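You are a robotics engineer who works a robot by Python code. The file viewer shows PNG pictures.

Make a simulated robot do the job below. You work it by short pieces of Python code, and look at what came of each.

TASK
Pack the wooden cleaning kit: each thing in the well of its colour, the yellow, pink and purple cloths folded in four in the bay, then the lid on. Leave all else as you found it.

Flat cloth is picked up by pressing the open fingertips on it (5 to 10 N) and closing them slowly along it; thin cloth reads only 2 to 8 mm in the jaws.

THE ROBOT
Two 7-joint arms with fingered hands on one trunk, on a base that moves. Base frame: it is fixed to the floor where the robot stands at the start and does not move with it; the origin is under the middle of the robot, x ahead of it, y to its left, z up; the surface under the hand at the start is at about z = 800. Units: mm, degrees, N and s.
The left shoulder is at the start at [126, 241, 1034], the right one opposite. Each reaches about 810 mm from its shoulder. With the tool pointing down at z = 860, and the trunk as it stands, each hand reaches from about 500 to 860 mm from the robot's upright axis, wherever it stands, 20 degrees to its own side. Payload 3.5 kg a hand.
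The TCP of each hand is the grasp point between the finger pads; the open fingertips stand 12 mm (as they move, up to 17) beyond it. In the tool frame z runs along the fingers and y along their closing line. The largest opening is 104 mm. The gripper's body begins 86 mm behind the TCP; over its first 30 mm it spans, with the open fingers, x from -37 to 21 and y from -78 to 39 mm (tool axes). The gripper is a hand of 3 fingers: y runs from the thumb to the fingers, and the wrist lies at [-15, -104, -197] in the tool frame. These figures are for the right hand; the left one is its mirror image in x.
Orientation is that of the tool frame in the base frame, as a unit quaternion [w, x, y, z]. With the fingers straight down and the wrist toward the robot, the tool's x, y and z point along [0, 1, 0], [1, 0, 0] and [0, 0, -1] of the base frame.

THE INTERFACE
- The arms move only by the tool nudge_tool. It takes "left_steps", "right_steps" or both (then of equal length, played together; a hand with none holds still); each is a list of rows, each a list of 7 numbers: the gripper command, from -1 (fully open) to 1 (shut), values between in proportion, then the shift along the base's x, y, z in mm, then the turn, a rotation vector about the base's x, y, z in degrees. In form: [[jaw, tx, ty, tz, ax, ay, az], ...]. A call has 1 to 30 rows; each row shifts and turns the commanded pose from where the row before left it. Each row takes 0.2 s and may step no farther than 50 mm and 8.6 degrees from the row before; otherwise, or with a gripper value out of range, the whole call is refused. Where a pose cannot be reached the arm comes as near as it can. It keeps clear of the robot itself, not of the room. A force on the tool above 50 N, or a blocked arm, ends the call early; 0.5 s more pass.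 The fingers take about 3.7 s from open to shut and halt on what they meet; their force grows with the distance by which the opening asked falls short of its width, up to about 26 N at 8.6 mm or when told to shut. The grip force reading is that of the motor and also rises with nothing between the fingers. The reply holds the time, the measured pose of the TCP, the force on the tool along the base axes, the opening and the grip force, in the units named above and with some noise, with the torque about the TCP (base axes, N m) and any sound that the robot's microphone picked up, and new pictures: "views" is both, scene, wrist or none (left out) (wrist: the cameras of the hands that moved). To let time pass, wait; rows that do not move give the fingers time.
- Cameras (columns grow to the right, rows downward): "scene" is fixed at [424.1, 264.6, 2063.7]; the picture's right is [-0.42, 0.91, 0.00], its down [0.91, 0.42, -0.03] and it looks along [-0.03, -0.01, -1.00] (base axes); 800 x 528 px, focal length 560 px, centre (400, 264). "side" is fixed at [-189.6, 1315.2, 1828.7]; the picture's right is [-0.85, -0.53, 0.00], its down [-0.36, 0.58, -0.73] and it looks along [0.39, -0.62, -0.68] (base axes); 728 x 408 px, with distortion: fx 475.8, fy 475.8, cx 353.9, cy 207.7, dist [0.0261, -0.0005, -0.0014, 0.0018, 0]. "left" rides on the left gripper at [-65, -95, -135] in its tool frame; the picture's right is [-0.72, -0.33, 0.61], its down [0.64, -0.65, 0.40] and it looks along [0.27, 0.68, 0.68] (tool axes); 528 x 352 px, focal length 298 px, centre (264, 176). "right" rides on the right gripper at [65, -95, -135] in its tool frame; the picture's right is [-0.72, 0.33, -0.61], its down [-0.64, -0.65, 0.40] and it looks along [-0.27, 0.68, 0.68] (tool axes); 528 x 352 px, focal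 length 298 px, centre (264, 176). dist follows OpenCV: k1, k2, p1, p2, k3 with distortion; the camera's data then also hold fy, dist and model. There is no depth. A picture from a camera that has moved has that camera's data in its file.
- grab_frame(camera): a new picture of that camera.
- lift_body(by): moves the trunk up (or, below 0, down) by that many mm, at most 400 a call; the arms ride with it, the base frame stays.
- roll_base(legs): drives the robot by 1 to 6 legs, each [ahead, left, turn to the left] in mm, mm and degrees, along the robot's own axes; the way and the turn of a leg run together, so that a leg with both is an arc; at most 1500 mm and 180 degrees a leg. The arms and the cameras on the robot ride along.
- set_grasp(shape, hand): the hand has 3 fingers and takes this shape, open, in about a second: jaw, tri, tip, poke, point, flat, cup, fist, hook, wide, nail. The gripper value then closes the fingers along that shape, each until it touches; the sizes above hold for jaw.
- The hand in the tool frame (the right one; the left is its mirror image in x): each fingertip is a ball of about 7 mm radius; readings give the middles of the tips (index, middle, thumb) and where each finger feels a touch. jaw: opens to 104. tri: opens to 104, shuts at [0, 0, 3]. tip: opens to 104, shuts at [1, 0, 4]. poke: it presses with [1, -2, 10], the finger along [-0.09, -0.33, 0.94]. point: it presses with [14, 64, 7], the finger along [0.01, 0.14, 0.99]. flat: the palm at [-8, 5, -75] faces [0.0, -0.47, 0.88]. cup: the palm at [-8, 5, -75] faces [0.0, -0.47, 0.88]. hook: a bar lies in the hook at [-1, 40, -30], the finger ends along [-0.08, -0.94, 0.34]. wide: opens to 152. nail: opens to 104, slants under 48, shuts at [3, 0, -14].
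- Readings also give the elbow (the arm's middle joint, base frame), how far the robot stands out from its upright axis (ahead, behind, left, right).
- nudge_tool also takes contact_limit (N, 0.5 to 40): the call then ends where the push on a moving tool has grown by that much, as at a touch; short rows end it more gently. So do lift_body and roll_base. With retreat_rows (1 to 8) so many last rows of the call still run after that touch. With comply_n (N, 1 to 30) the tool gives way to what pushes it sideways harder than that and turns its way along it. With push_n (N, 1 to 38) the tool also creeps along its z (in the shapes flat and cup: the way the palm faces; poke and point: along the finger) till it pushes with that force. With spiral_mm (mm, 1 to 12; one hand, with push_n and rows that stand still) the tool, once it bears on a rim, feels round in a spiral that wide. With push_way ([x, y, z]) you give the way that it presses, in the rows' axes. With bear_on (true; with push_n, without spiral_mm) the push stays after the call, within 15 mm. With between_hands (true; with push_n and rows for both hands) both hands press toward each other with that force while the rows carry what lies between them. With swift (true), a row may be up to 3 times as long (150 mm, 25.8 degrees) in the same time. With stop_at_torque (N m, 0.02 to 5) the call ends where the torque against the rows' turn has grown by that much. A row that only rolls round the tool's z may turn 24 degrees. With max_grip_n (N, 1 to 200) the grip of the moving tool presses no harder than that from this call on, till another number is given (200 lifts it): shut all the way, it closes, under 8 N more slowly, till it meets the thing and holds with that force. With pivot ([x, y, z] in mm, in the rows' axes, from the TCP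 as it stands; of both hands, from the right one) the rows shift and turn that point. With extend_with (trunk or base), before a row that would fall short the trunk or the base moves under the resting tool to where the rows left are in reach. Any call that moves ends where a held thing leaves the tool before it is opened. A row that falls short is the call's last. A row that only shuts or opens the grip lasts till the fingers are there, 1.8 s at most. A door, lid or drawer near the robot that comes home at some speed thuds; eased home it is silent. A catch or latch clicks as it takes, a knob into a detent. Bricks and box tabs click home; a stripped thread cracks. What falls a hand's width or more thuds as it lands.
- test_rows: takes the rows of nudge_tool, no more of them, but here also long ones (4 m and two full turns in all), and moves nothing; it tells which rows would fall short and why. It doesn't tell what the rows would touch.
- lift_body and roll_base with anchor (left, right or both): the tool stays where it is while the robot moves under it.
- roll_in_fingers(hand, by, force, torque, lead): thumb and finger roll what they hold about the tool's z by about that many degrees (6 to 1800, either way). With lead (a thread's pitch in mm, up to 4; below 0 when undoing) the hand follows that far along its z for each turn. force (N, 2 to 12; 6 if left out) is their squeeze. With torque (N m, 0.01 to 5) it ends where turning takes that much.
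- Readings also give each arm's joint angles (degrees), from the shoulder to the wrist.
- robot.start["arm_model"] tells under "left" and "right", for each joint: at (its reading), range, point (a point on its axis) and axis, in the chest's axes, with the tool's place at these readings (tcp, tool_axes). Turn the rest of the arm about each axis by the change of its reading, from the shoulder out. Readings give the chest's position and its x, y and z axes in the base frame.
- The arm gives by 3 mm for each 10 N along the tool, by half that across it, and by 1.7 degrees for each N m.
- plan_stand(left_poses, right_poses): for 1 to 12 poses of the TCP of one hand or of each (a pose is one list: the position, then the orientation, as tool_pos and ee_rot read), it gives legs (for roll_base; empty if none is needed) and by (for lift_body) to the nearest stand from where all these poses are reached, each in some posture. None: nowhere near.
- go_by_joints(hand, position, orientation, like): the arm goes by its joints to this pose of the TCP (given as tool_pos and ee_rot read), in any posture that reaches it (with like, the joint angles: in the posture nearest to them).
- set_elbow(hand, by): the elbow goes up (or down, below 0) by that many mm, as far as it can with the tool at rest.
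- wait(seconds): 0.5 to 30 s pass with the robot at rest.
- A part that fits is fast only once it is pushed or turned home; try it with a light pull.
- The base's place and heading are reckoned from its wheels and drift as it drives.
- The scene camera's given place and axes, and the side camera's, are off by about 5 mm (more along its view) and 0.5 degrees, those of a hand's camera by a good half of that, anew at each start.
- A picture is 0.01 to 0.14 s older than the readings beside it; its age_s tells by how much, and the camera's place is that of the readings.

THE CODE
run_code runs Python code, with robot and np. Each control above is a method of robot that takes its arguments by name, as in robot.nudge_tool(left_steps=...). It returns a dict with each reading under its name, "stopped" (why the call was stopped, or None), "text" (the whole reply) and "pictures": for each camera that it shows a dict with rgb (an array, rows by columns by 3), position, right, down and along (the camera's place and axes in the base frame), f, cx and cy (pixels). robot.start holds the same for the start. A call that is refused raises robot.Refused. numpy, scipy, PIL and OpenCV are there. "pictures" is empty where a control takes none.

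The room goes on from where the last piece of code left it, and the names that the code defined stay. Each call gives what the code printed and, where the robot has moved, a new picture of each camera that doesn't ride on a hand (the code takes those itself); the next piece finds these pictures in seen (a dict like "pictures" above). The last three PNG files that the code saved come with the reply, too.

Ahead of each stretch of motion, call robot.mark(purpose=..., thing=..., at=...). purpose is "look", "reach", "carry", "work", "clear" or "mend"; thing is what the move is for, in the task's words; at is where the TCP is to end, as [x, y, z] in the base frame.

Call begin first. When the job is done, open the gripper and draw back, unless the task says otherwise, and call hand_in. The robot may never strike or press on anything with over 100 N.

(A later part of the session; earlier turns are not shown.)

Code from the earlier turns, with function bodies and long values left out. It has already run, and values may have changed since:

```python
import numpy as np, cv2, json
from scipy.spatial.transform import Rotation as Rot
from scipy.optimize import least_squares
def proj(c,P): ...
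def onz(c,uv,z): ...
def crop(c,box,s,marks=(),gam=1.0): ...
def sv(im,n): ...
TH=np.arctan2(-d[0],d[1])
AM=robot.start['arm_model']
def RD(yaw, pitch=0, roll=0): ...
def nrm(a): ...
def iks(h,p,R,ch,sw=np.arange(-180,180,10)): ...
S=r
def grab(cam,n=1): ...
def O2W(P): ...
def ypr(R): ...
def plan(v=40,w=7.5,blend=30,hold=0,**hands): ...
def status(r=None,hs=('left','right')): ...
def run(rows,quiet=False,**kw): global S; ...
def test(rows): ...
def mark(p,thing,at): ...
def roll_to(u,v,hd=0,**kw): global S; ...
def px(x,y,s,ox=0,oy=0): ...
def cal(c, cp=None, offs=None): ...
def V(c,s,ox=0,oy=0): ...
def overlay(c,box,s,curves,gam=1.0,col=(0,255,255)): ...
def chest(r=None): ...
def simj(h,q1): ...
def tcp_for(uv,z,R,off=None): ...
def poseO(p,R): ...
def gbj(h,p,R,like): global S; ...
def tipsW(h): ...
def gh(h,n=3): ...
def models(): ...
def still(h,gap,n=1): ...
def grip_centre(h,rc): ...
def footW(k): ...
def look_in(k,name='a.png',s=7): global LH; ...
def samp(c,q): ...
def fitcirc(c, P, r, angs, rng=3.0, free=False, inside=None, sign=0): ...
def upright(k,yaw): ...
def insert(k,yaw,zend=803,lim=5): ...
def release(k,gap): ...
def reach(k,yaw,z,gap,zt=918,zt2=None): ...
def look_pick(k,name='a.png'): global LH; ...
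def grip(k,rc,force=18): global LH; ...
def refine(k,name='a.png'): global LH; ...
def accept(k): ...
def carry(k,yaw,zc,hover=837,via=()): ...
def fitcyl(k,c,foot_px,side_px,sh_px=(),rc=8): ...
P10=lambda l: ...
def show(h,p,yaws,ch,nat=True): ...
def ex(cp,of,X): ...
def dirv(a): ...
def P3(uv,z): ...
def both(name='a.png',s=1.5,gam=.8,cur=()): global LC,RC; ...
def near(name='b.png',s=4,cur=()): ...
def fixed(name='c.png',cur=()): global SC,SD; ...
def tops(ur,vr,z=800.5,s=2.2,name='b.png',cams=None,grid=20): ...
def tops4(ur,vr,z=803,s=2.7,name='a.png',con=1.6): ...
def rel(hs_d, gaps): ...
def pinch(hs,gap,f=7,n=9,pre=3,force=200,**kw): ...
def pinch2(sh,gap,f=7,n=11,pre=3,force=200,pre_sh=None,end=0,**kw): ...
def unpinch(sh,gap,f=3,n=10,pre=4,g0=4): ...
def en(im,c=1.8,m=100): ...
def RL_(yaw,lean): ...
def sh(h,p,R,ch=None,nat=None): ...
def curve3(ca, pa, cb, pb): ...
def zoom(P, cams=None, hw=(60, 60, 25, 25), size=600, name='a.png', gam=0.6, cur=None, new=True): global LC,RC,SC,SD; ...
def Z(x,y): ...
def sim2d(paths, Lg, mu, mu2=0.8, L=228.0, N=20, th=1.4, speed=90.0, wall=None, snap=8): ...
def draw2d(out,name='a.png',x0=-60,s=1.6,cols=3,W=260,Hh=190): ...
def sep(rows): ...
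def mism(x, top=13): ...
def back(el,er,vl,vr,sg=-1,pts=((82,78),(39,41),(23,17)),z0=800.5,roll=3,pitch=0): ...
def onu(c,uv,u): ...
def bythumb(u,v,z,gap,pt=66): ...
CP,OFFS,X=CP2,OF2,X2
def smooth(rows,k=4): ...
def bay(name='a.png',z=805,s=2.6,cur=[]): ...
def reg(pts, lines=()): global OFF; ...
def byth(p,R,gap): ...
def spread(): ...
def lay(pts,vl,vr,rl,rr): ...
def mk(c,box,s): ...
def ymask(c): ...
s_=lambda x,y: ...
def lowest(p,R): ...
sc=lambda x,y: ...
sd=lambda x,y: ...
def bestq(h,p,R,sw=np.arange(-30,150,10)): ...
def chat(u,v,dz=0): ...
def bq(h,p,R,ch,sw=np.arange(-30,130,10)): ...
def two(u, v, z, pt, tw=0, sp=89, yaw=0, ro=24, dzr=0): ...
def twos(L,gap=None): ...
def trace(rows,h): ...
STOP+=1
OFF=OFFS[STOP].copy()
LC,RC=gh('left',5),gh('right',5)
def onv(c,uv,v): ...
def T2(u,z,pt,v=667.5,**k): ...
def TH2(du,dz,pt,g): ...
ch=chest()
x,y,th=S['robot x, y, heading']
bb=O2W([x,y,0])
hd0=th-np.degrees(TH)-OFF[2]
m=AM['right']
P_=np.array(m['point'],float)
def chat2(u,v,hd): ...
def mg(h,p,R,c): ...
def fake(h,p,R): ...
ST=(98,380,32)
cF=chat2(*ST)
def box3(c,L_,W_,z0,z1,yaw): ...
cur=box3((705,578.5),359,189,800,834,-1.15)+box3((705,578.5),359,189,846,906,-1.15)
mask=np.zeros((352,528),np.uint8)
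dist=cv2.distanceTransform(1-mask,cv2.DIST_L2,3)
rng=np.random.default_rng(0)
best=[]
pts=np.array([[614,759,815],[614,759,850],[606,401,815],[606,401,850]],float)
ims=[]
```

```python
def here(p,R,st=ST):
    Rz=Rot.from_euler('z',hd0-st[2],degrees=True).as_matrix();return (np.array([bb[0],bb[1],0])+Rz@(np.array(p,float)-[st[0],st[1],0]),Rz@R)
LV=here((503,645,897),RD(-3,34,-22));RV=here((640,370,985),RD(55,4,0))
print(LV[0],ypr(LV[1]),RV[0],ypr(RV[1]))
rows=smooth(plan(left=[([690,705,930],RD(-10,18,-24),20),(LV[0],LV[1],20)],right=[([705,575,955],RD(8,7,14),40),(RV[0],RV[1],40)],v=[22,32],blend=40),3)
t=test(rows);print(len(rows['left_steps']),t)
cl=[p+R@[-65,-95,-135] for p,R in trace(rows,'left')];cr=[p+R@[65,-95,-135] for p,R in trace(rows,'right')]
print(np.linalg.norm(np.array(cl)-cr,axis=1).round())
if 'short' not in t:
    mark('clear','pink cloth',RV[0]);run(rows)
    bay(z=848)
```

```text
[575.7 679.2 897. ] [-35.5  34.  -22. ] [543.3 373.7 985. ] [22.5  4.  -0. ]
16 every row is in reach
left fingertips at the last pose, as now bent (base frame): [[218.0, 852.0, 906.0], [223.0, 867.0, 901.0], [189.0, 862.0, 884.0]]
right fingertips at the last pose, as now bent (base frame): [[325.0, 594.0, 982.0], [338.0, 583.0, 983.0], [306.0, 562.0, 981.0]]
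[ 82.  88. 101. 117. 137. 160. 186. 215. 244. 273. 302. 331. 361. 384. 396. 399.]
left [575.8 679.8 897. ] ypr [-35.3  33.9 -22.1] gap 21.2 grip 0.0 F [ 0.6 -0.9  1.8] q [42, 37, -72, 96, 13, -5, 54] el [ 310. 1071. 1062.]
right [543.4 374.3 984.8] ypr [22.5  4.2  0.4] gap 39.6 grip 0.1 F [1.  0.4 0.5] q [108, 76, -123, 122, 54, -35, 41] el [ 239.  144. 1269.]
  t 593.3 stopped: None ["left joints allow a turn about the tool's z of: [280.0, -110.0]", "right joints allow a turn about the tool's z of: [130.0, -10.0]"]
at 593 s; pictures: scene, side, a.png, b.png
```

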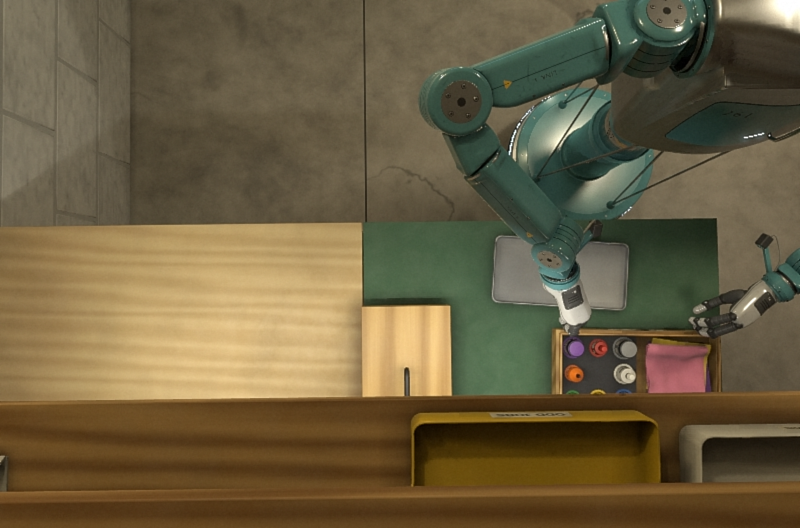

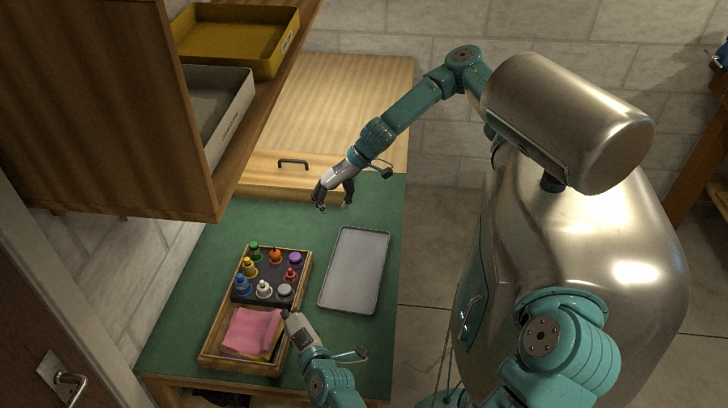

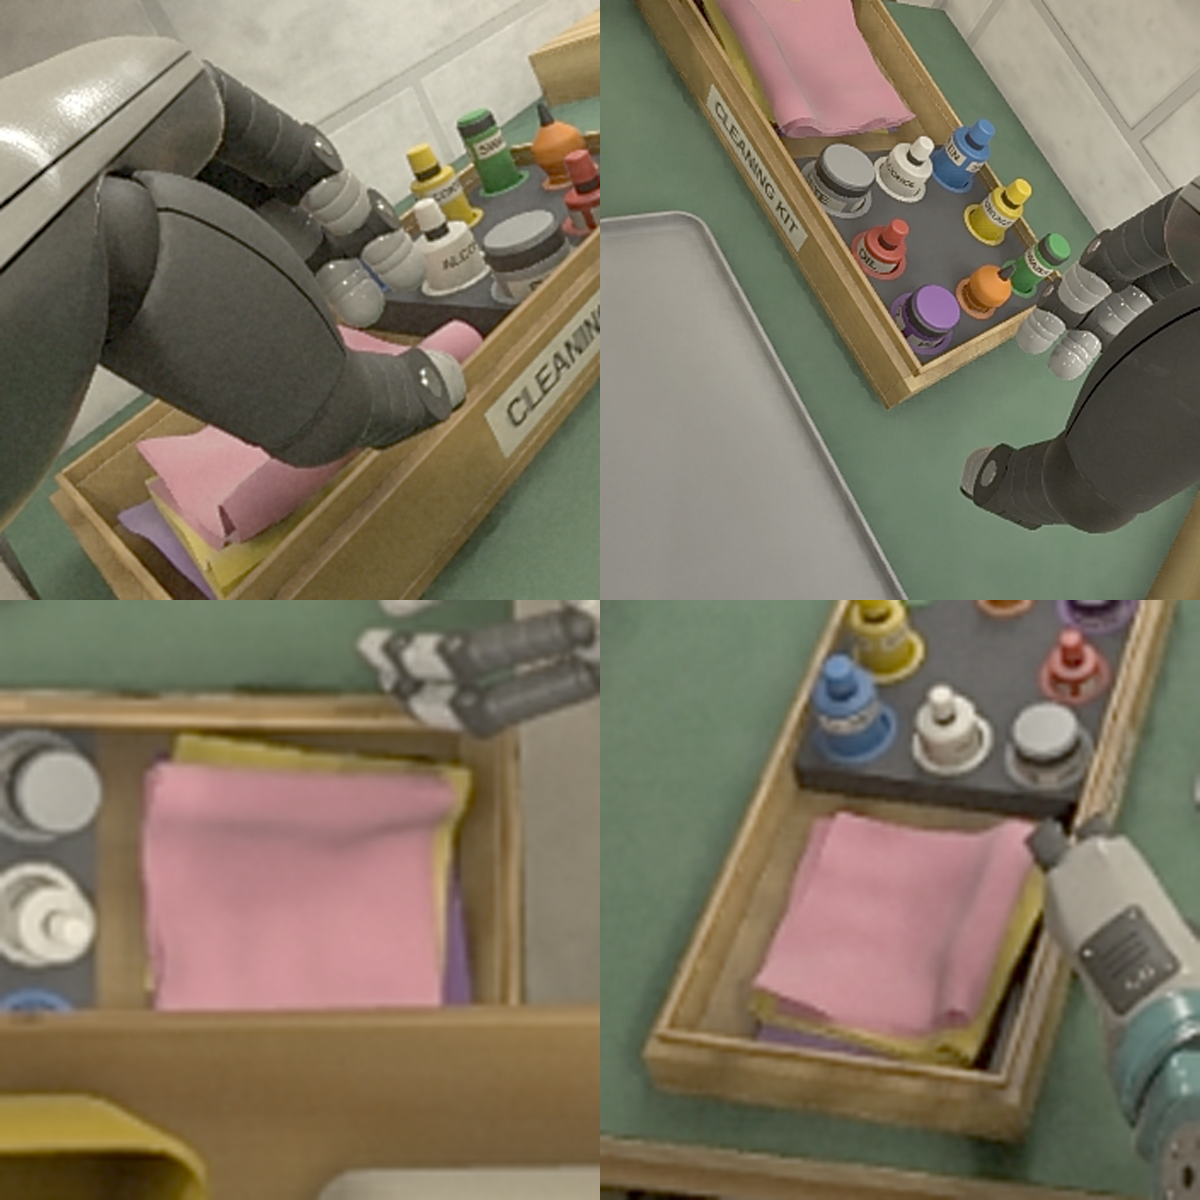

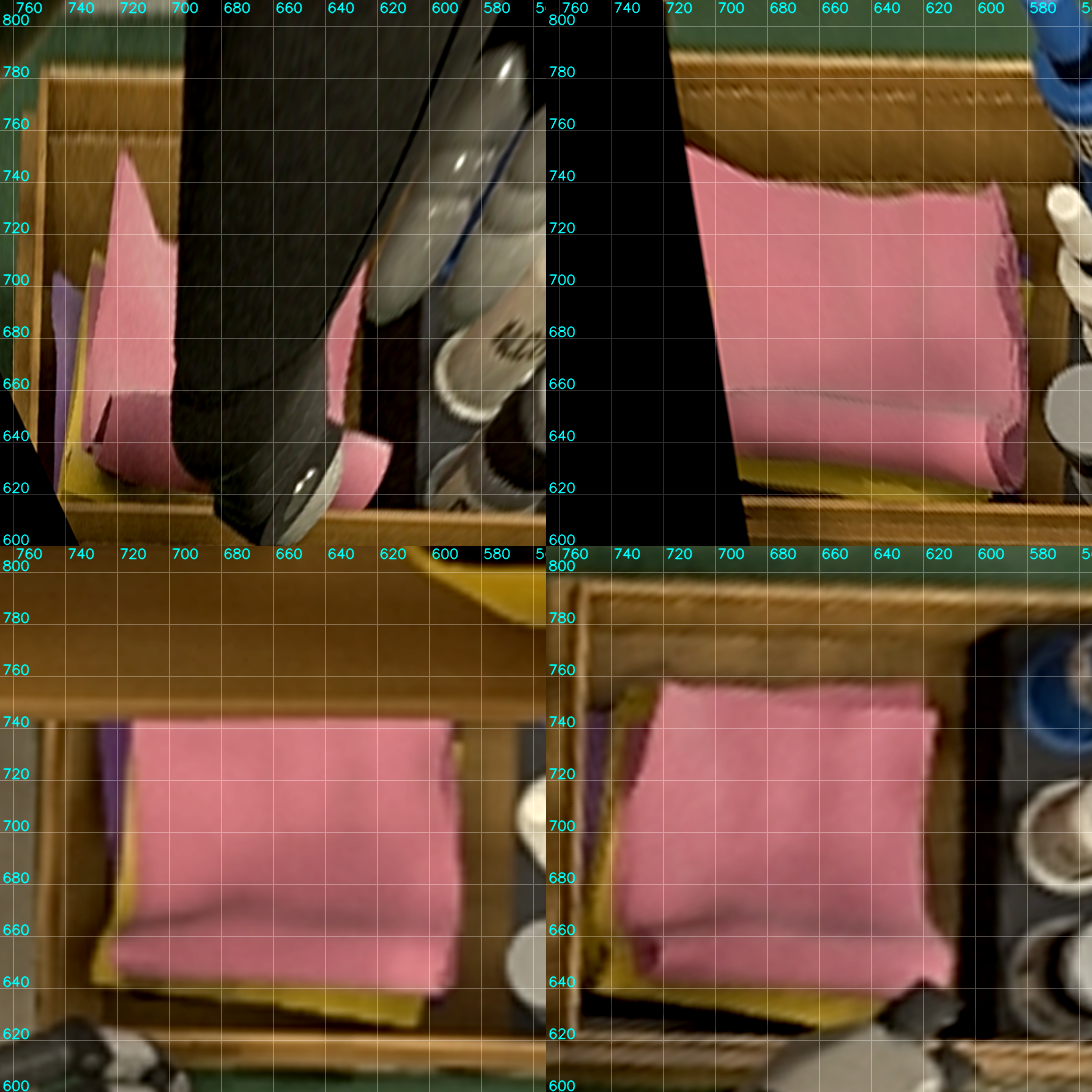

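```python
L9,R9,SC9,SD9=gh('left',8),gh('right',8),grab('scene',10),grab('side',10)
mark('reach','lid',(640,370,985))
roll_to(94,380,32);STOP+=1;OFFS[STOP]=OFFS[STOP-1].copy();OFF=OFFS[STOP].copy()
LC,RC=gh('left',8),gh('right',8)
K=['box fl','box fl b','box bl','box fr','lip fl','lip bl','lip fr','foam bl','table fl']
sv(mk(LC,(0,0,528,352),3),'a.png');sv(mk(RC,(0,0,528,352),3),'b.png')
```

```text
base [101. 378.   0.] 31.854936214836435
left [502.1 638.5 897.2] ypr [ -3.   33.8 -22.2] gap 21.2 grip 0.0 F [ 1.2 -0.5  0.9] q [42, 37, -72, 96, 13, -5, 54] el [  68.  829. 1062.]
right [637.9 362.6 984.8] ypr [54.7  4.2  0.4] gap 39.6 grip 0.0 F [0.3 0.4 0.3] q [108, 76, -123, 122, 54, -35, 41] el [ 502.    6. 1269.]
  t 595.7 stopped: None []
at 596 s; pictures: scene, side, a.png, b.png
```

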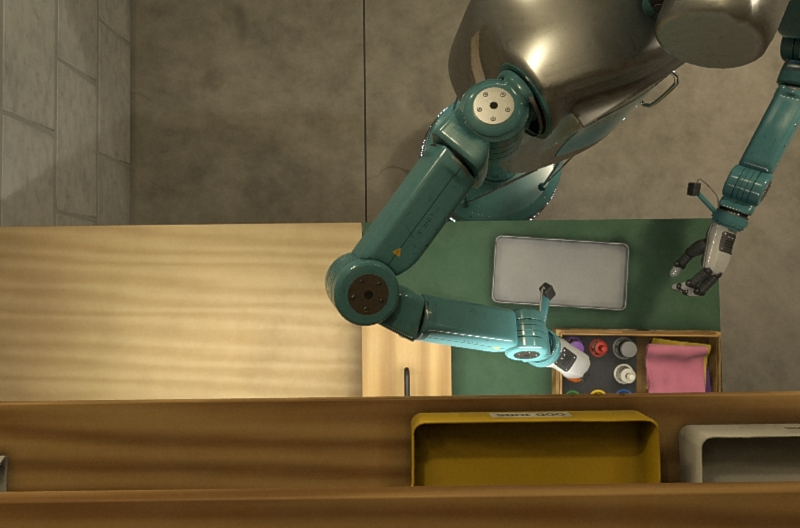

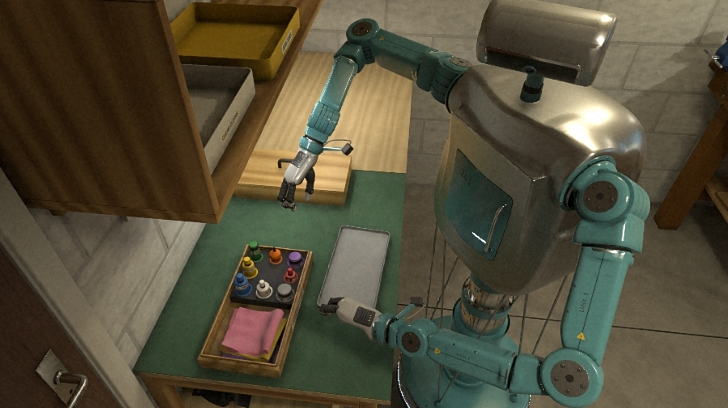

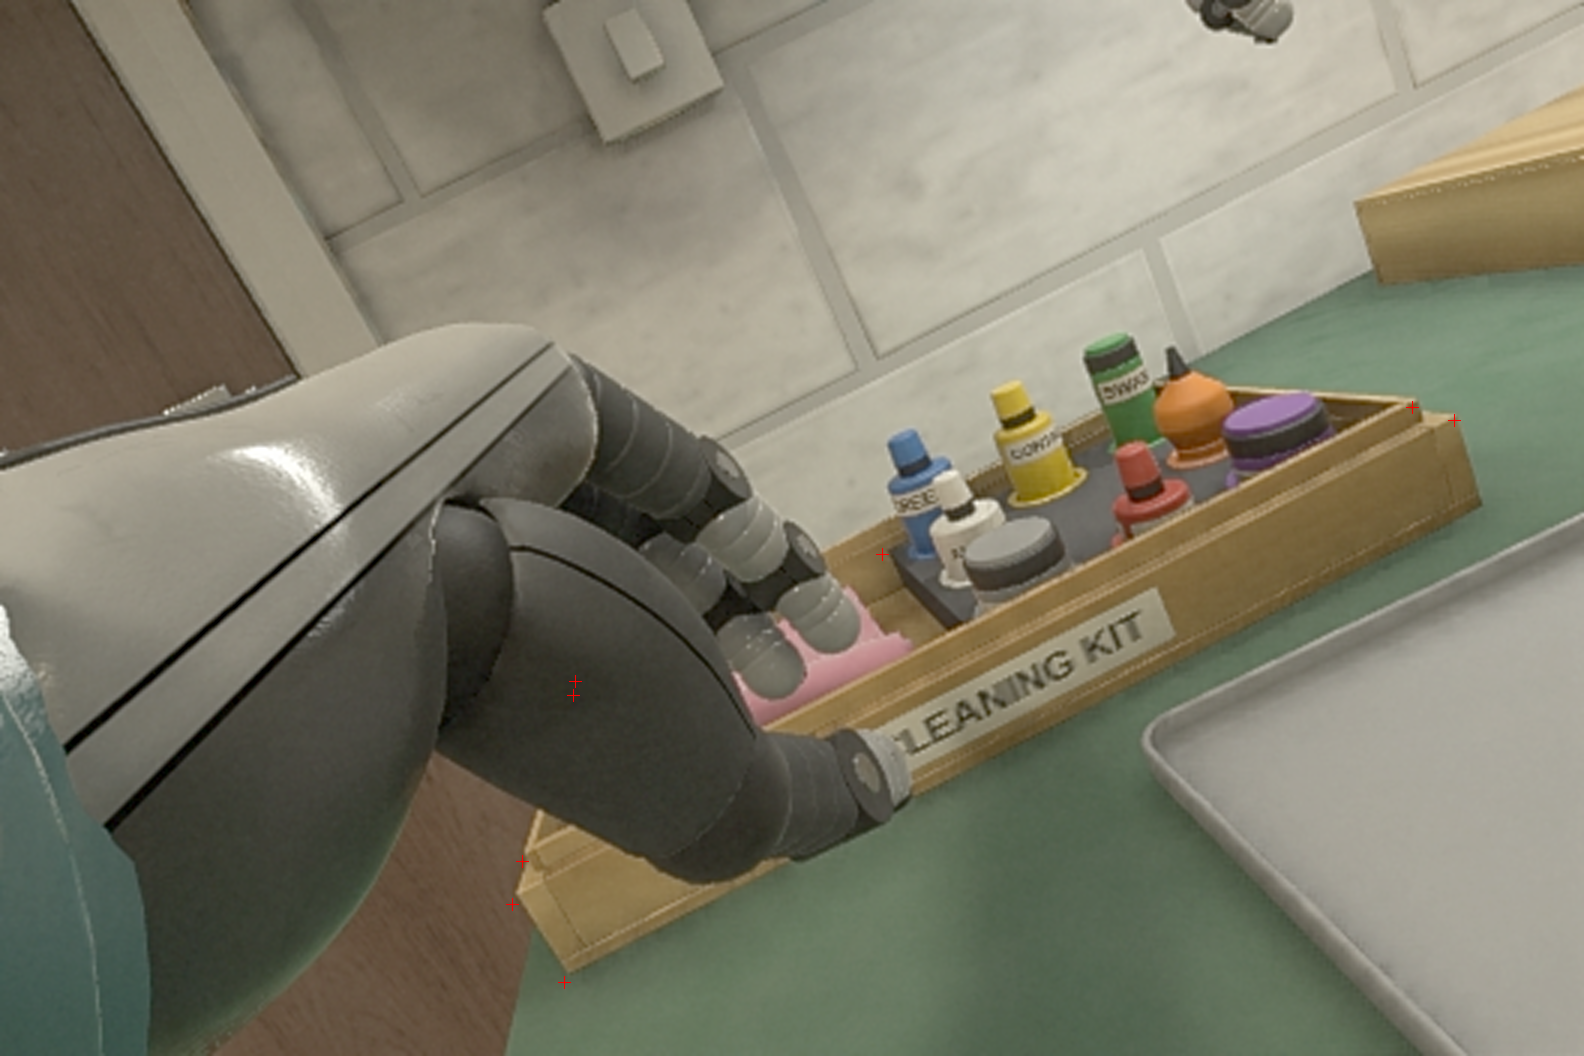

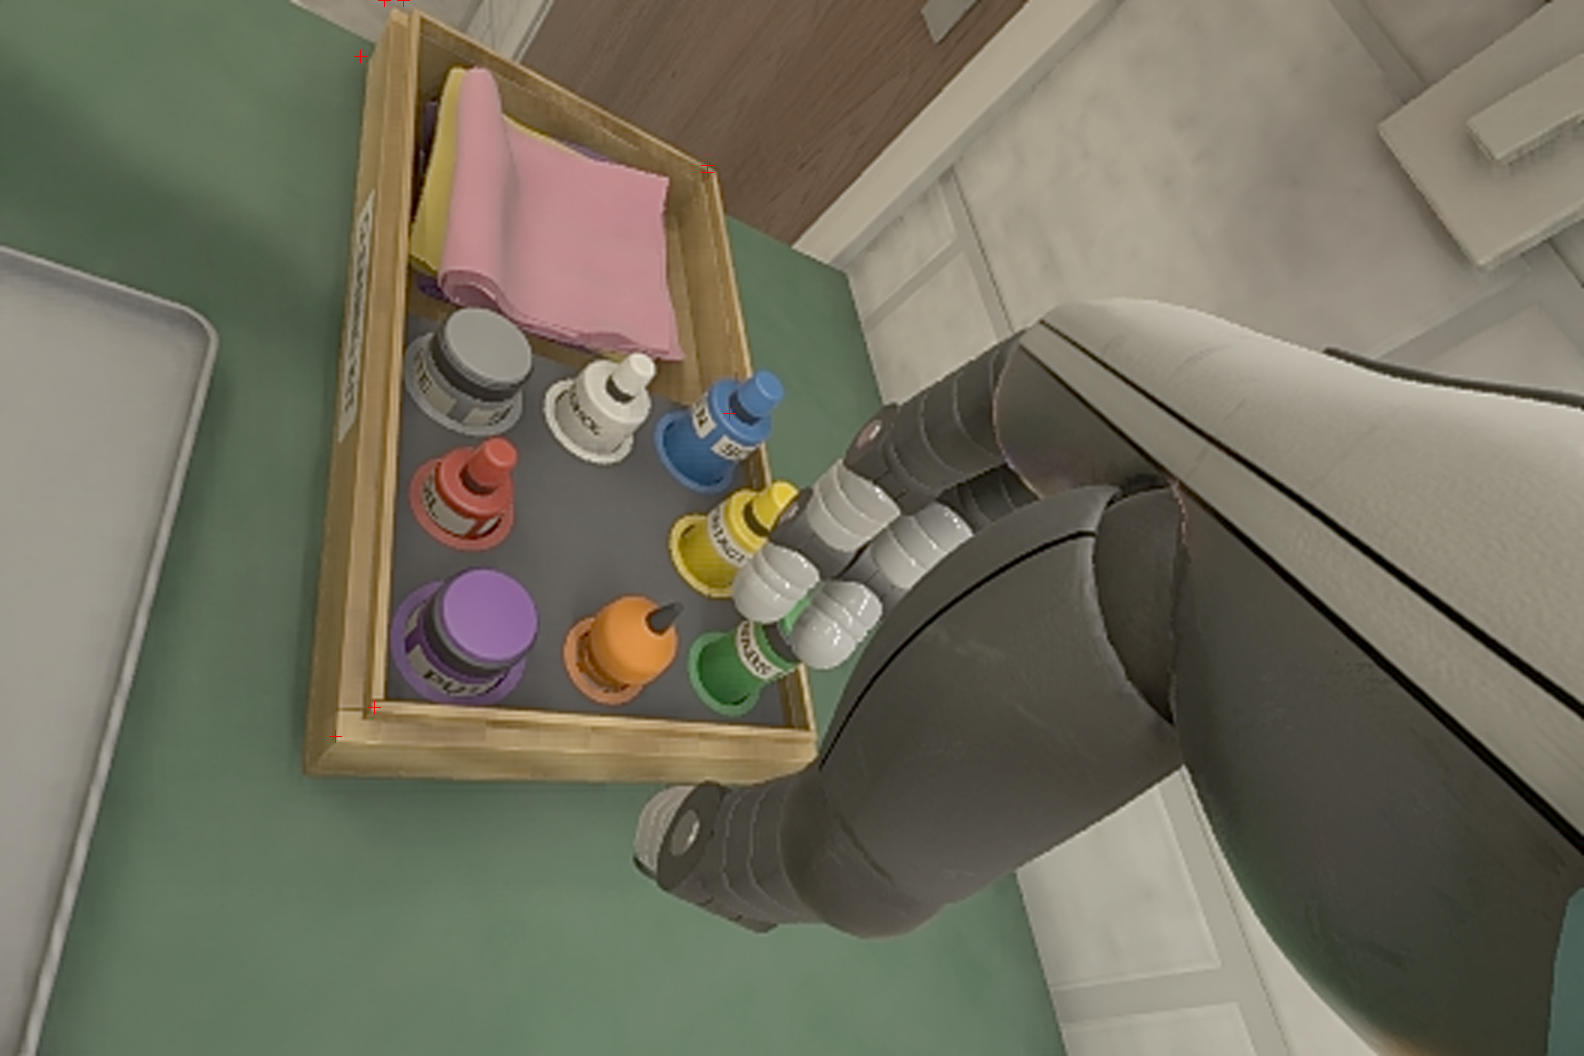

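```python
L10,R10,SC10,SD10=LC,RC,grab('scene',10),grab('side',10)
PAN={}
def sheet(items,size=400,name='a.png',cols=4,gam=.7,cur=()):
    ims=[];PAN.clear();PAN['size']=size;PAN['cols']=cols
    for i,(c,q,h) in enumerate(items):
        H,W=c['rgb'].shape[:2];x0=int(np.clip(q[0]-h,0,W-2*h));y0=int(np.clip(q[1]-h,0,H-2*h));s=size/(2*h)
        im=cv2.resize(overlay(c,(x0,y0,x0+2*h,y0+2*h),s,cur,gam=gam),(size,size)).astype(float)
        lo,hi=np.percentile(im,[1,99]);im=np.clip((im-lo)/(hi-lo)*235+10,0,255).astype(np.uint8)
        cv2.rectangle(im,(0,0),(size,size),(0,0,0));ims.append(im);PAN[i]=(c,s,x0,y0)
    while len(ims)%cols: ims.append(np.zeros_like(ims[0]))
    sv(np.vstack([np.hstack(ims[i:i+cols]) for i in range(0,len(ims),cols)]),name)
def Q(x,y):
    n=PAN['size'];c,s,x0,y0=PAN[int(x//n)+PAN['cols']*int(y//n)];return c,px(x%n,y%n,s,x0,y0)
pj=lambda c,P:proj(cal(c),np.array(P,float))
sheet([(L10,(180,300),25),(L10,(480,150),25),(R10,(115,243),25),(R10,(268,250),25),(R10,(132,15),25),(R10,(235,58),25),(R9,pj(R9,[606,401,825]),25),(L9,pj(L9,[800,752,838]),25),
       (SD10,pj(SD10,[614,759,825]),15),(SD10,pj(SD10,[804,756,825]),15),(SD10,pj(SD10,[606,401,834]),15),(SC10,pj(SC10,[614,759,834]),15)])
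```

```text
at 596 s; pictures: a.png
```

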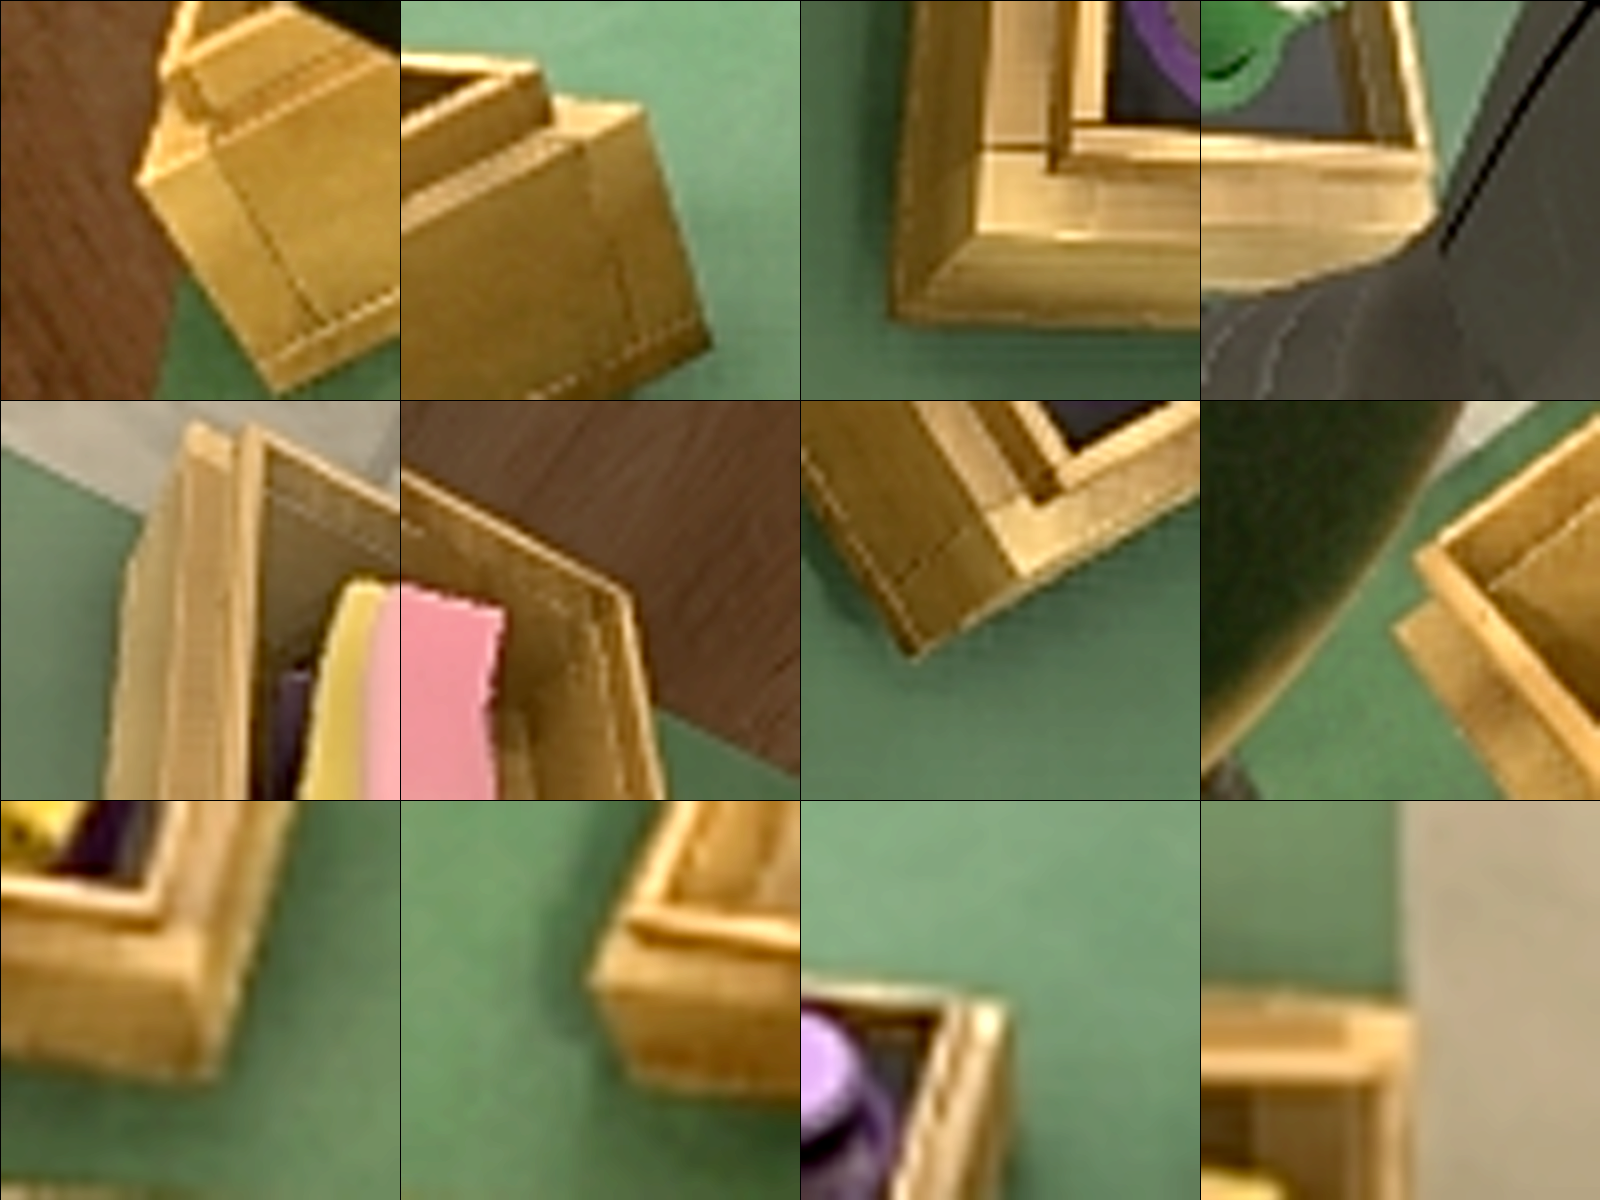

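```python
print({k:np.round(v,2).tolist() for k,v in CP.items()})
OB=[(Q(135,181),'fl','e'),(Q(277,393),'fl','b'),(Q(160,73),'fl','t'),(Q(186,124),'fl','r'),
(Q(642,104),'fr','e'),(Q(712,348),'fr','b'),(Q(538,66),'fr','t'),(Q(553,120),'fr','r'),
(Q(976,234),'fr','e'),(Q(891,321),'fr','b'),(Q(1047,171),'fr','r'),(Q(1070,152),'fr','t'),
(Q(1440,217),'br','e'),(Q(1432,158),'br','t'),(Q(190,422),'fl','e'),(Q(246,423),'fl','t'),(Q(125,567),'fl','b'),(Q(627,589),'bl','t'),
(Q(1020,577),'fr','e'),(Q(912,661),'fr','b'),(Q(1038,508),'fr','r'),(Q(1064,485),'fr','t'),(Q(1393,627),'bl','e'),(Q(1416,555),'bl','t'),
(Q(215,1080),'fl','b'),(Q(196,978),'fl','e'),(Q(155,912),'fl','t'),(Q(590,980),'bl','e'),(Q(632,1082),'bl','b'),(Q(627,915),'bl','t'),(Q(1008,1000),'fr','e'),(Q(1416,1012),'fl','e')]
SG={'fl':(-1,1),'fr':(-1,-1),'bl':(1,1),'br':(1,-1)}
def bpt(b,k,lv):
    cu,cv,yaw,L_,W_,zl,off,zt=b;o=off if lv in'tr' else 0;a=np.radians(yaw);x,y=SG[k][0]*(W_/2-o),SG[k][1]*(L_/2-o)
    return np.array([cu+x*np.cos(a)-y*np.sin(a),cv+x*np.sin(a)+y*np.cos(a),{'e':zl,'r':zl,'t':zt,'b':800.8}[lv]])
def adj(c,d):
    c=dict(c);R=Rot.from_rotvec(np.radians(d[3:])).as_matrix();c['position']=c['position']+d[:3]
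    for k in('right','down','along'): c[k]=R@c[k]
    return c
ids=[id(L10),id(R10),id(L9),id(R9)]
def res(x):
    of=dict(OFFS);of[9]=x[8:11];of[10]=x[11:14];r=[];cs={}
    for (c,uv),k,lv in OB:
        if id(c) not in cs:
            cc=cal(c,CP,of)
            if id(c) in ids: i=ids.index(id(c));cc=adj(cc,x[14+6*i:20+6*i])
            cs[id(c)]=cc
        r+=list((proj(cs[id(c)],bpt(x[:8],k,lv))-uv)/.4)
    return np.r_[r,(x[8:11]-OFFS[9])/[15,15,1],(x[11:14]-x[8:11])/[20,20,2],x[14:]/np.tile([.7,.7,.7,.12,.12,.12],4)]
print(STOP)
s=least_squares(res,np.r_[705,578.5,-1.15,359,189,834,7,842,OFFS[9],OFFS[10],np.zeros(24)])
print(s.x[:8].round(2),s.x[8:14].round(2),s.x[14:].reshape(4,6).round(2));print((s.fun[:2*len(OB)]*.4).reshape(-1,2).round(1).tolist())
print(np.sqrt(np.diag(np.linalg.inv(s.jac.T@s.jac)))[:14].round(2))
```

```text
{'scene': [-0.04, 0.09, -0.74, -1.25, 3.11, 3.76], 'side': [-0.03, -0.15, -0.1, 0.57, -1.83, 4.36], 'left': [-0.01, 0.01, -0.22, -0.24, 1.1, -4.8], 'right': [0.03, -0.07, 0.18, 0.89, 1.26, 2.85]}
10
[705.1 579.4  -1.3 357.4 189.5 835.7   6.7 844.1] [  4.7 -12.2   2.9   3.2  -9.8   2.5] [[-0.1 -0.1  0.1 -0.   0.  -0. ]
 [ 0.1  0.   1.1  0.1  0.1 -0. ]
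 [ 0.   0.1  0.1  0.  -0.   0. ]
 [-0.  -0.1 -0.   0.   0.  -0. ]]
[[-0.0, -0.1], [-0.7, 0.1], [-0.1, 0.0], [0.7, 0.1], [0.0, 0.0], [0.1, -0.6], [-0.2, 0.0], [0.2, 0.5], [0.5, -0.7], [-0.4, -0.2], [0.2, 0.2], [0.4, -0.5], [-0.1, 0.9], [0.3, 0.9], [-0.2, -0.8], [-0.4, -0.3], [-0.2, 0.2], [-0.2, 0.5], [0.5, -0.3], [-0.4, -0.1], [-0.3, 0.2], [0.2, 0.2], [-0.1, -0.1], [0.0, 0.1], [-0.2, -0.0], [-0.4, -0.1], [0.1, -0.2], [0.0, -0.5], [0.2, -0.3], [0.4, 0.2], [-0.6, 0.8], [0.3, -0.4]]
[0.5 0.5 0.1 0.7 0.5 0.3 0.1 0.3 3.3 4.2 0.3 2.2 2.3 0.2]
at 596 s; pictures: none, as the robot has not moved
```

```python
BX=s.x[:8].copy();OFFS[9]=s.x[8:11].copy();OFFS[10]=s.x[11:14].copy();OFF=OFFS[10].copy();ADJ={'L10':s.x[14:20].copy(),'R10':s.x[20:26].copy()}
status();ch=chest()
for p,R in[((690,200,970),RD(72,2)),((731,73,945),RD(90)),((731,73,888),RD(90)),((720,110,1000),RD(85)),((700,350,1000),RD(30)),((705,579,1000),RD(-1)),((705,579,925),RD(-1))]:
    print(p,ypr(R).round())
    for o in iks('right',np.array(p,float),R,ch,np.arange(30,135,20)):
        if o[2][1]<110 and o[2][5]<20 and o[0]>8: print('    ',int(o[0]),o[1],o[2].round().astype(int).tolist(),o[3].round().astype(int).tolist())
rows=smooth(plan(right=[([700,170,975],RD(78,1),44),([731,73,945],RD(90),44)],v=[36,26],blend=50),3);print(len(rows['right_steps']),test(rows))
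```

```text
left [500.6 640.  897.2] ypr [ -2.4  33.8 -22.2] gap 21.2 grip 0.0 F [ 1.2 -0.5  0.9] q [42, 37, -72, 96, 13, -5, 54] el [  65.  826. 1062.]
right [639.2 365.5 984.8] ypr [55.3  4.2  0.4] gap 39.6 grip 0.0 F [0.3 0.4 0.3] q [108, 76, -123, 122, 54, -35, 41] el [ 507.    7. 1269.]
  t 595.7 stopped: None []
(690, 200, 970) [72.  2. -0.]
     20 30 [9, 41, 29, 98, 70, -95, -48] [419, 43, 1048]
     35 50 [0, 54, 22, 98, 83, -80, -44] [417, -8, 1094]
     45 70 [-10, 68, 17, 98, 95, -64, -44] [423, -42, 1155]
     36 90 [-29, 82, 22, 98, 110, -49, -48] [436, -53, 1222]
     32 110 [3, 97, -24, 98, 131, -35, -60] [456, -42, 1287]
(731, 73, 945) [90. -0.  0.]
     10 30 [25, 53, 24, 55, 72, -105, -91] [475, 31, 1111]
     19 50 [20, 62, 11, 55, 90, -95, -89] [469, 4, 1137]
     29 70 [19, 71, -6, 55, 107, -86, -91] [468, -14, 1171]
     37 90 [32, 79, -37, 55, 125, -77, -95] [474, -21, 1207]
     19 110 [87, 82, -109, 55, 145, -70, -102] [486, -16, 1243]
(731, 73, 888) [90. -0.  0.]
     16 30 [26, 51, 22, 47, 69, -99, -99] [477, 44, 1101]
     24 50 [23, 58, 6, 47, 87, -91, -97] [474, 21, 1121]
     32 70 [24, 65, -13, 47, 106, -83, -98] [476, 5, 1147]
     39 90 [33, 72, -41, 47, 124, -75, -102] [483, -2, 1176]
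     19 110 [58, 76, -83, 47, 145, -69, -108] [495, 1, 1204]
(720, 110, 1000) [85. -0.  0.]
     8 30 [20, 53, 28, 74, 76, -107, -71] [463, 24, 1104]
     20 50 [11, 63, 20, 74, 92, -94, -70] [453, -12, 1140]
     33 70 [2, 75, 12, 74, 108, -82, -72] [449, -36, 1187]
     39 90 [-8, 86, 5, 74, 125, -71, -78] [453, -44, 1239]
     19 110 [-12, 98, -7, 74, 144, -62, -88] [465, -35, 1289]
(700, 350, 1000) [30. -0.  0.]
     20 30 [25, 33, -1, 115, 30, -94, 16] [457, 122, 1035]
     29 50 [28, 49, -15, 115, 40, -85, 30] [481, 66, 1087]
     29 70 [41, 64, -37, 115, 47, -73, 43] [502, 33, 1155]
     29 90 [79, 72, -84, 115, 52, -59, 55] [519, 25, 1232]
     10 110 [122, 66, -137, 115, 54, -45, 68] [529, 44, 1309]
(705, 579, 1000) [-1. -0.  0.]
     16 30 [57, 4, -34, 74, -3, -99, 58] [488, 330, 1096]
     17 50 [65, 12, -51, 74, 15, -98, 70] [521, 306, 1129]
     22 70 [75, 18, -71, 74, 32, -93, 82] [545, 292, 1173]
     30 90 [88, 20, -91, 74, 47, -85, 92] [558, 291, 1225]
     36 110 [100, 17, -111, 74, 61, -75, 99] [556, 301, 1276]
     17 130 [110, 12, -130, 74, 75, -63, 104] [542, 322, 1322]
(705, 579, 925) [-1. -0.  0.]
     26 30 [52, 4, -36, 68, -5, -89, 62] [472, 322, 1072]
     26 50 [59, 11, -54, 68, 11, -88, 73] [505, 303, 1101]
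     30 70 [69, 16, -73, 68, 27, -84, 84] [531, 295, 1140]
     37 90 [80, 17, -93, 68, 42, -78, 94] [547, 298, 1186]
     33 110 [91, 15, -113, 68, 56, -69, 102] [550, 313, 1231]
     15 130 [100, 9, -132, 68, 69, -59, 108] [541, 337, 1272]
13 every row is in reach
right fingertips at the last pose, as now bent (base frame): [[605.0, 415.0, 941.0], [619.0, 424.0, 941.0], [635.0, 369.0, 942.0]]
at 596 s; pictures: scene, side
```

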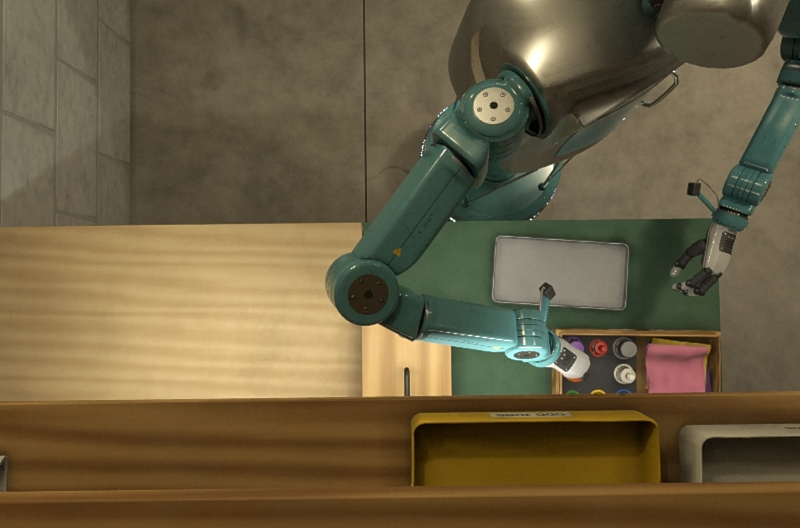

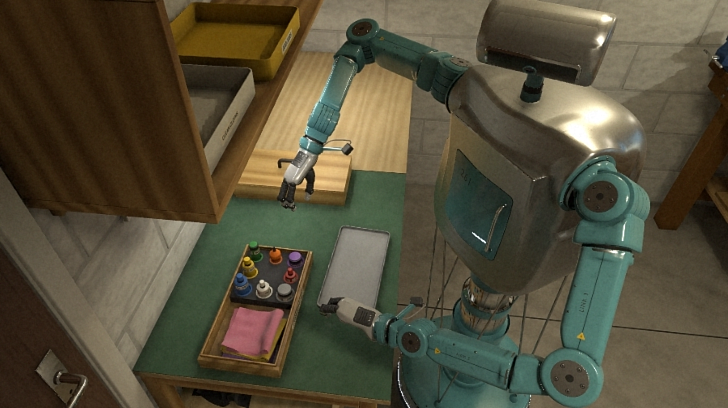

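```python
mark('reach','lid handle',[731,73,945]);run(rows)
Ra,Sa,Da,La=gh('right',8),grab('scene',8),grab('side',8),gh('left',8)
hb=[[686,74,859],[686,74,890],[776,74,890],[776,74,859]]
lidc=box3((730.6,72.5),357.4,189.5,800.8,859,90)
sv(overlay(Ra,(0,0,528,352),3,[hb]+lidc,gam=.7),'a.png')
sheet([(Da,pj(Da,[731,74,880]),30),(SD9,pj(SD9,[731,74,880]),30),(Sa,pj(Sa,[700,74,880]),30),(SC9,pj(SC9,[700,74,880]),30)],name='b.png')
```

```text
right [731.4  73.3 945.3] ypr [89.8  0.1  0.1] gap 42.8 grip 0.0 F [0.2 0.4 0.8] q [97, 81, -123, 55, 149, -69, -104] el [ 488.  -13. 1250.]
  t 598.5 stopped: None ["right joints allow a turn about the tool's z of: [50.0, -40.0]"]
at 599 s; pictures: scene, side, a.png, b.png
```

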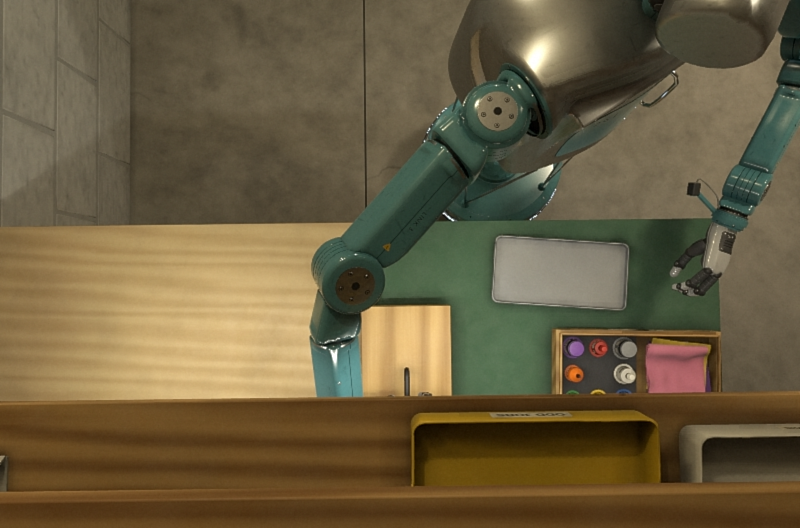

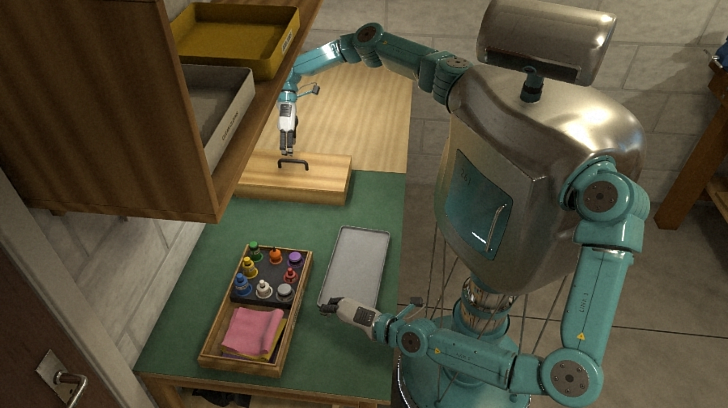

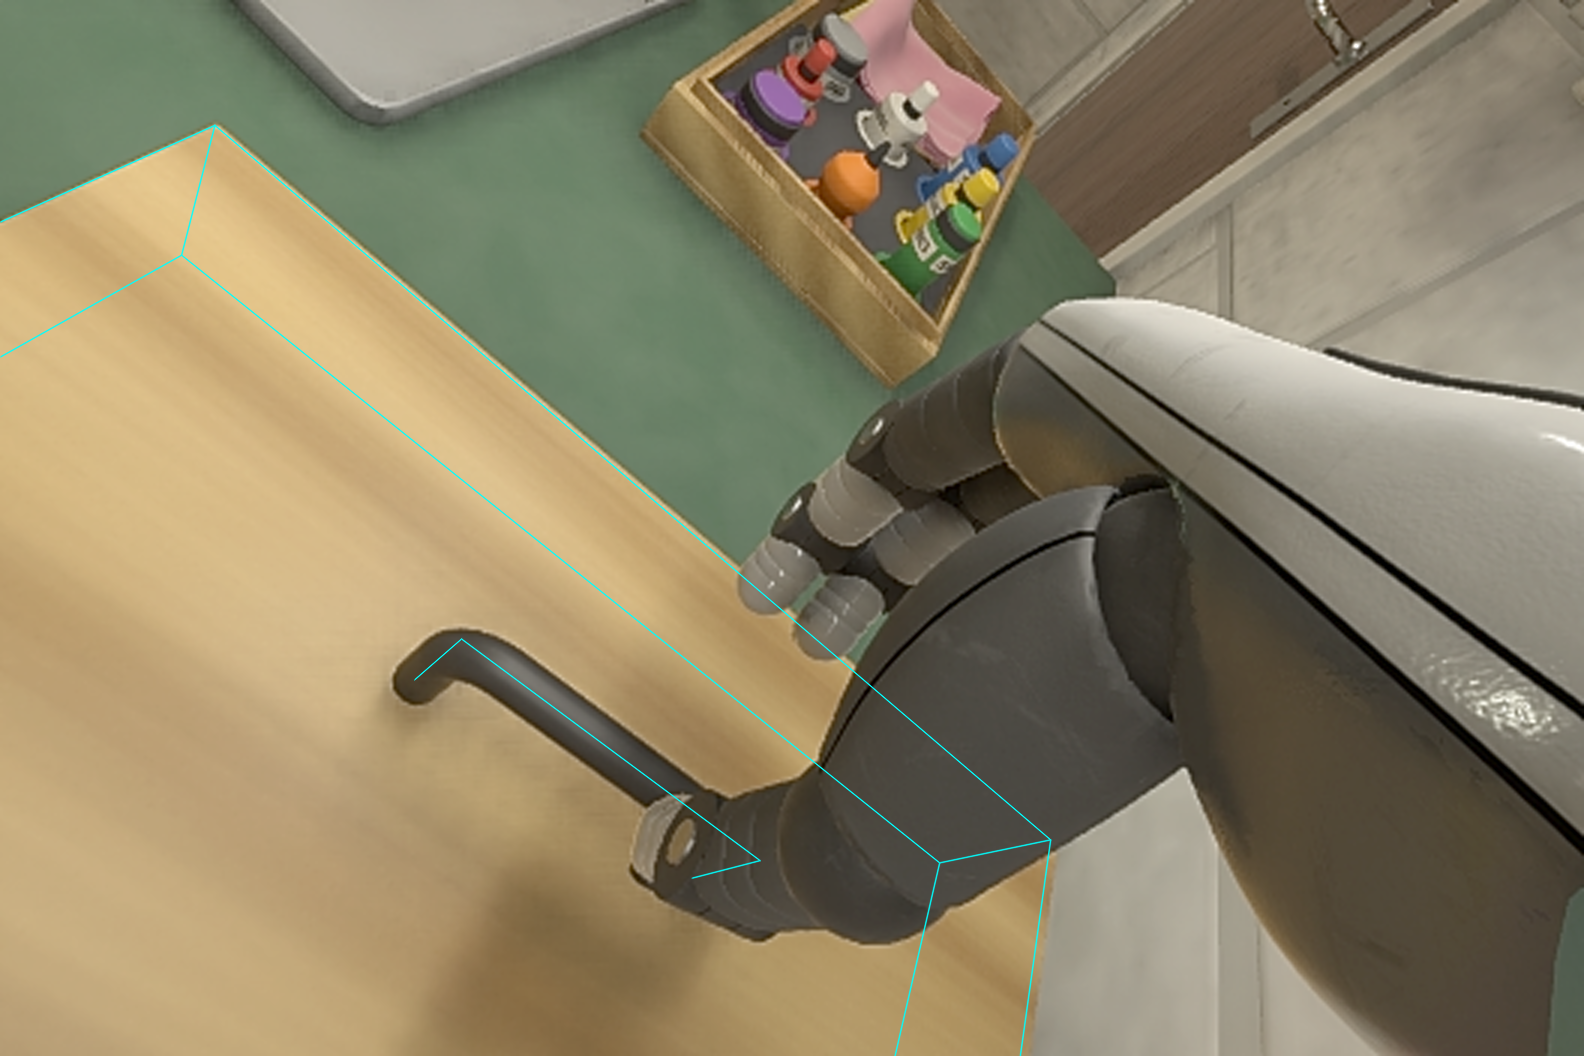

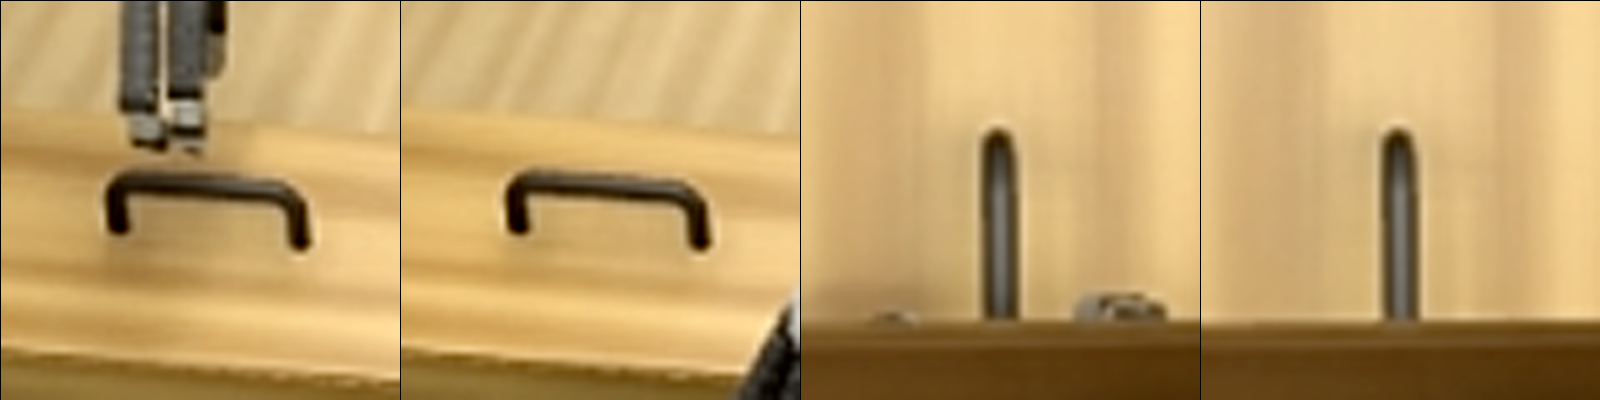

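```python
cq=lambda x,y:(cal(Q(x,y)[0]),Q(x,y)[1])
print('scene v',[onz(cq(x,y)[0],[cq(x,y)[1]],891).round(1) for x,y in((998,170),(1000.5,310),(998,130),(981,200),(1017,200))])
print('side bar',[onv(*cq(x,y),73.5).round(1) for x,y in((540,181),(605,186),(670,192),(517,215),(699,232))])
r=V(cal(Ra),3)
print('hand cam bar',[onv(*r(x,y),73.5).round(1) for x,y in((540,691),(600,736),(650,774),(600,705),(600,768))])
print('foot',onz(r(415,683)[0],[r(415,683)[1]],859.5),'lid corners',[onz(r(*q)[0],[r(*q)[1]],z).round(1) for q in[(217,123),(0,221),(735,566),(1055,852),(1031,1050)] for z in (859.5,)])
sv(np.hstack([crop(Ra,(120,195,240,285),7,gam=.6),crop(Ra,(40,20,130,110),7,gam=.9)]),'a.png')
```

```text
scene v [array([687.3,  72.3, 891. ]), array([730.6,  72.4, 891. ]), array([674.9,  72.4, 891. ]), array([696.5,  66.8, 891. ]), array([696.7,  78.1, 891. ])]
side bar [array([760.9,  73.5, 891.7]), array([728.8,  73.5, 891.7]), array([696.8,  73.5, 891.2]), array([774.8,  73.5, 869.6]), array([684.1,  73.5, 867.9])]
hand cam bar [array([706.2,  73.5, 893.3]), array([723.5,  73.5, 893.2]), array([738.6,  73.5, 892.9]), array([716.6,  73.5, 904.5]), array([731.3,  73.5, 880.4])]
foot [686.5  73.2 859.5] lid corners [array([551.8, 168. , 859.5]), array([551.9, 104. , 859.5]), array([744.4, 168.1, 859.5]), array([911.9, 163.6, 859.5]), array([913.2,  92.8, 859.5])]
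at 599 s; pictures: a.png
```

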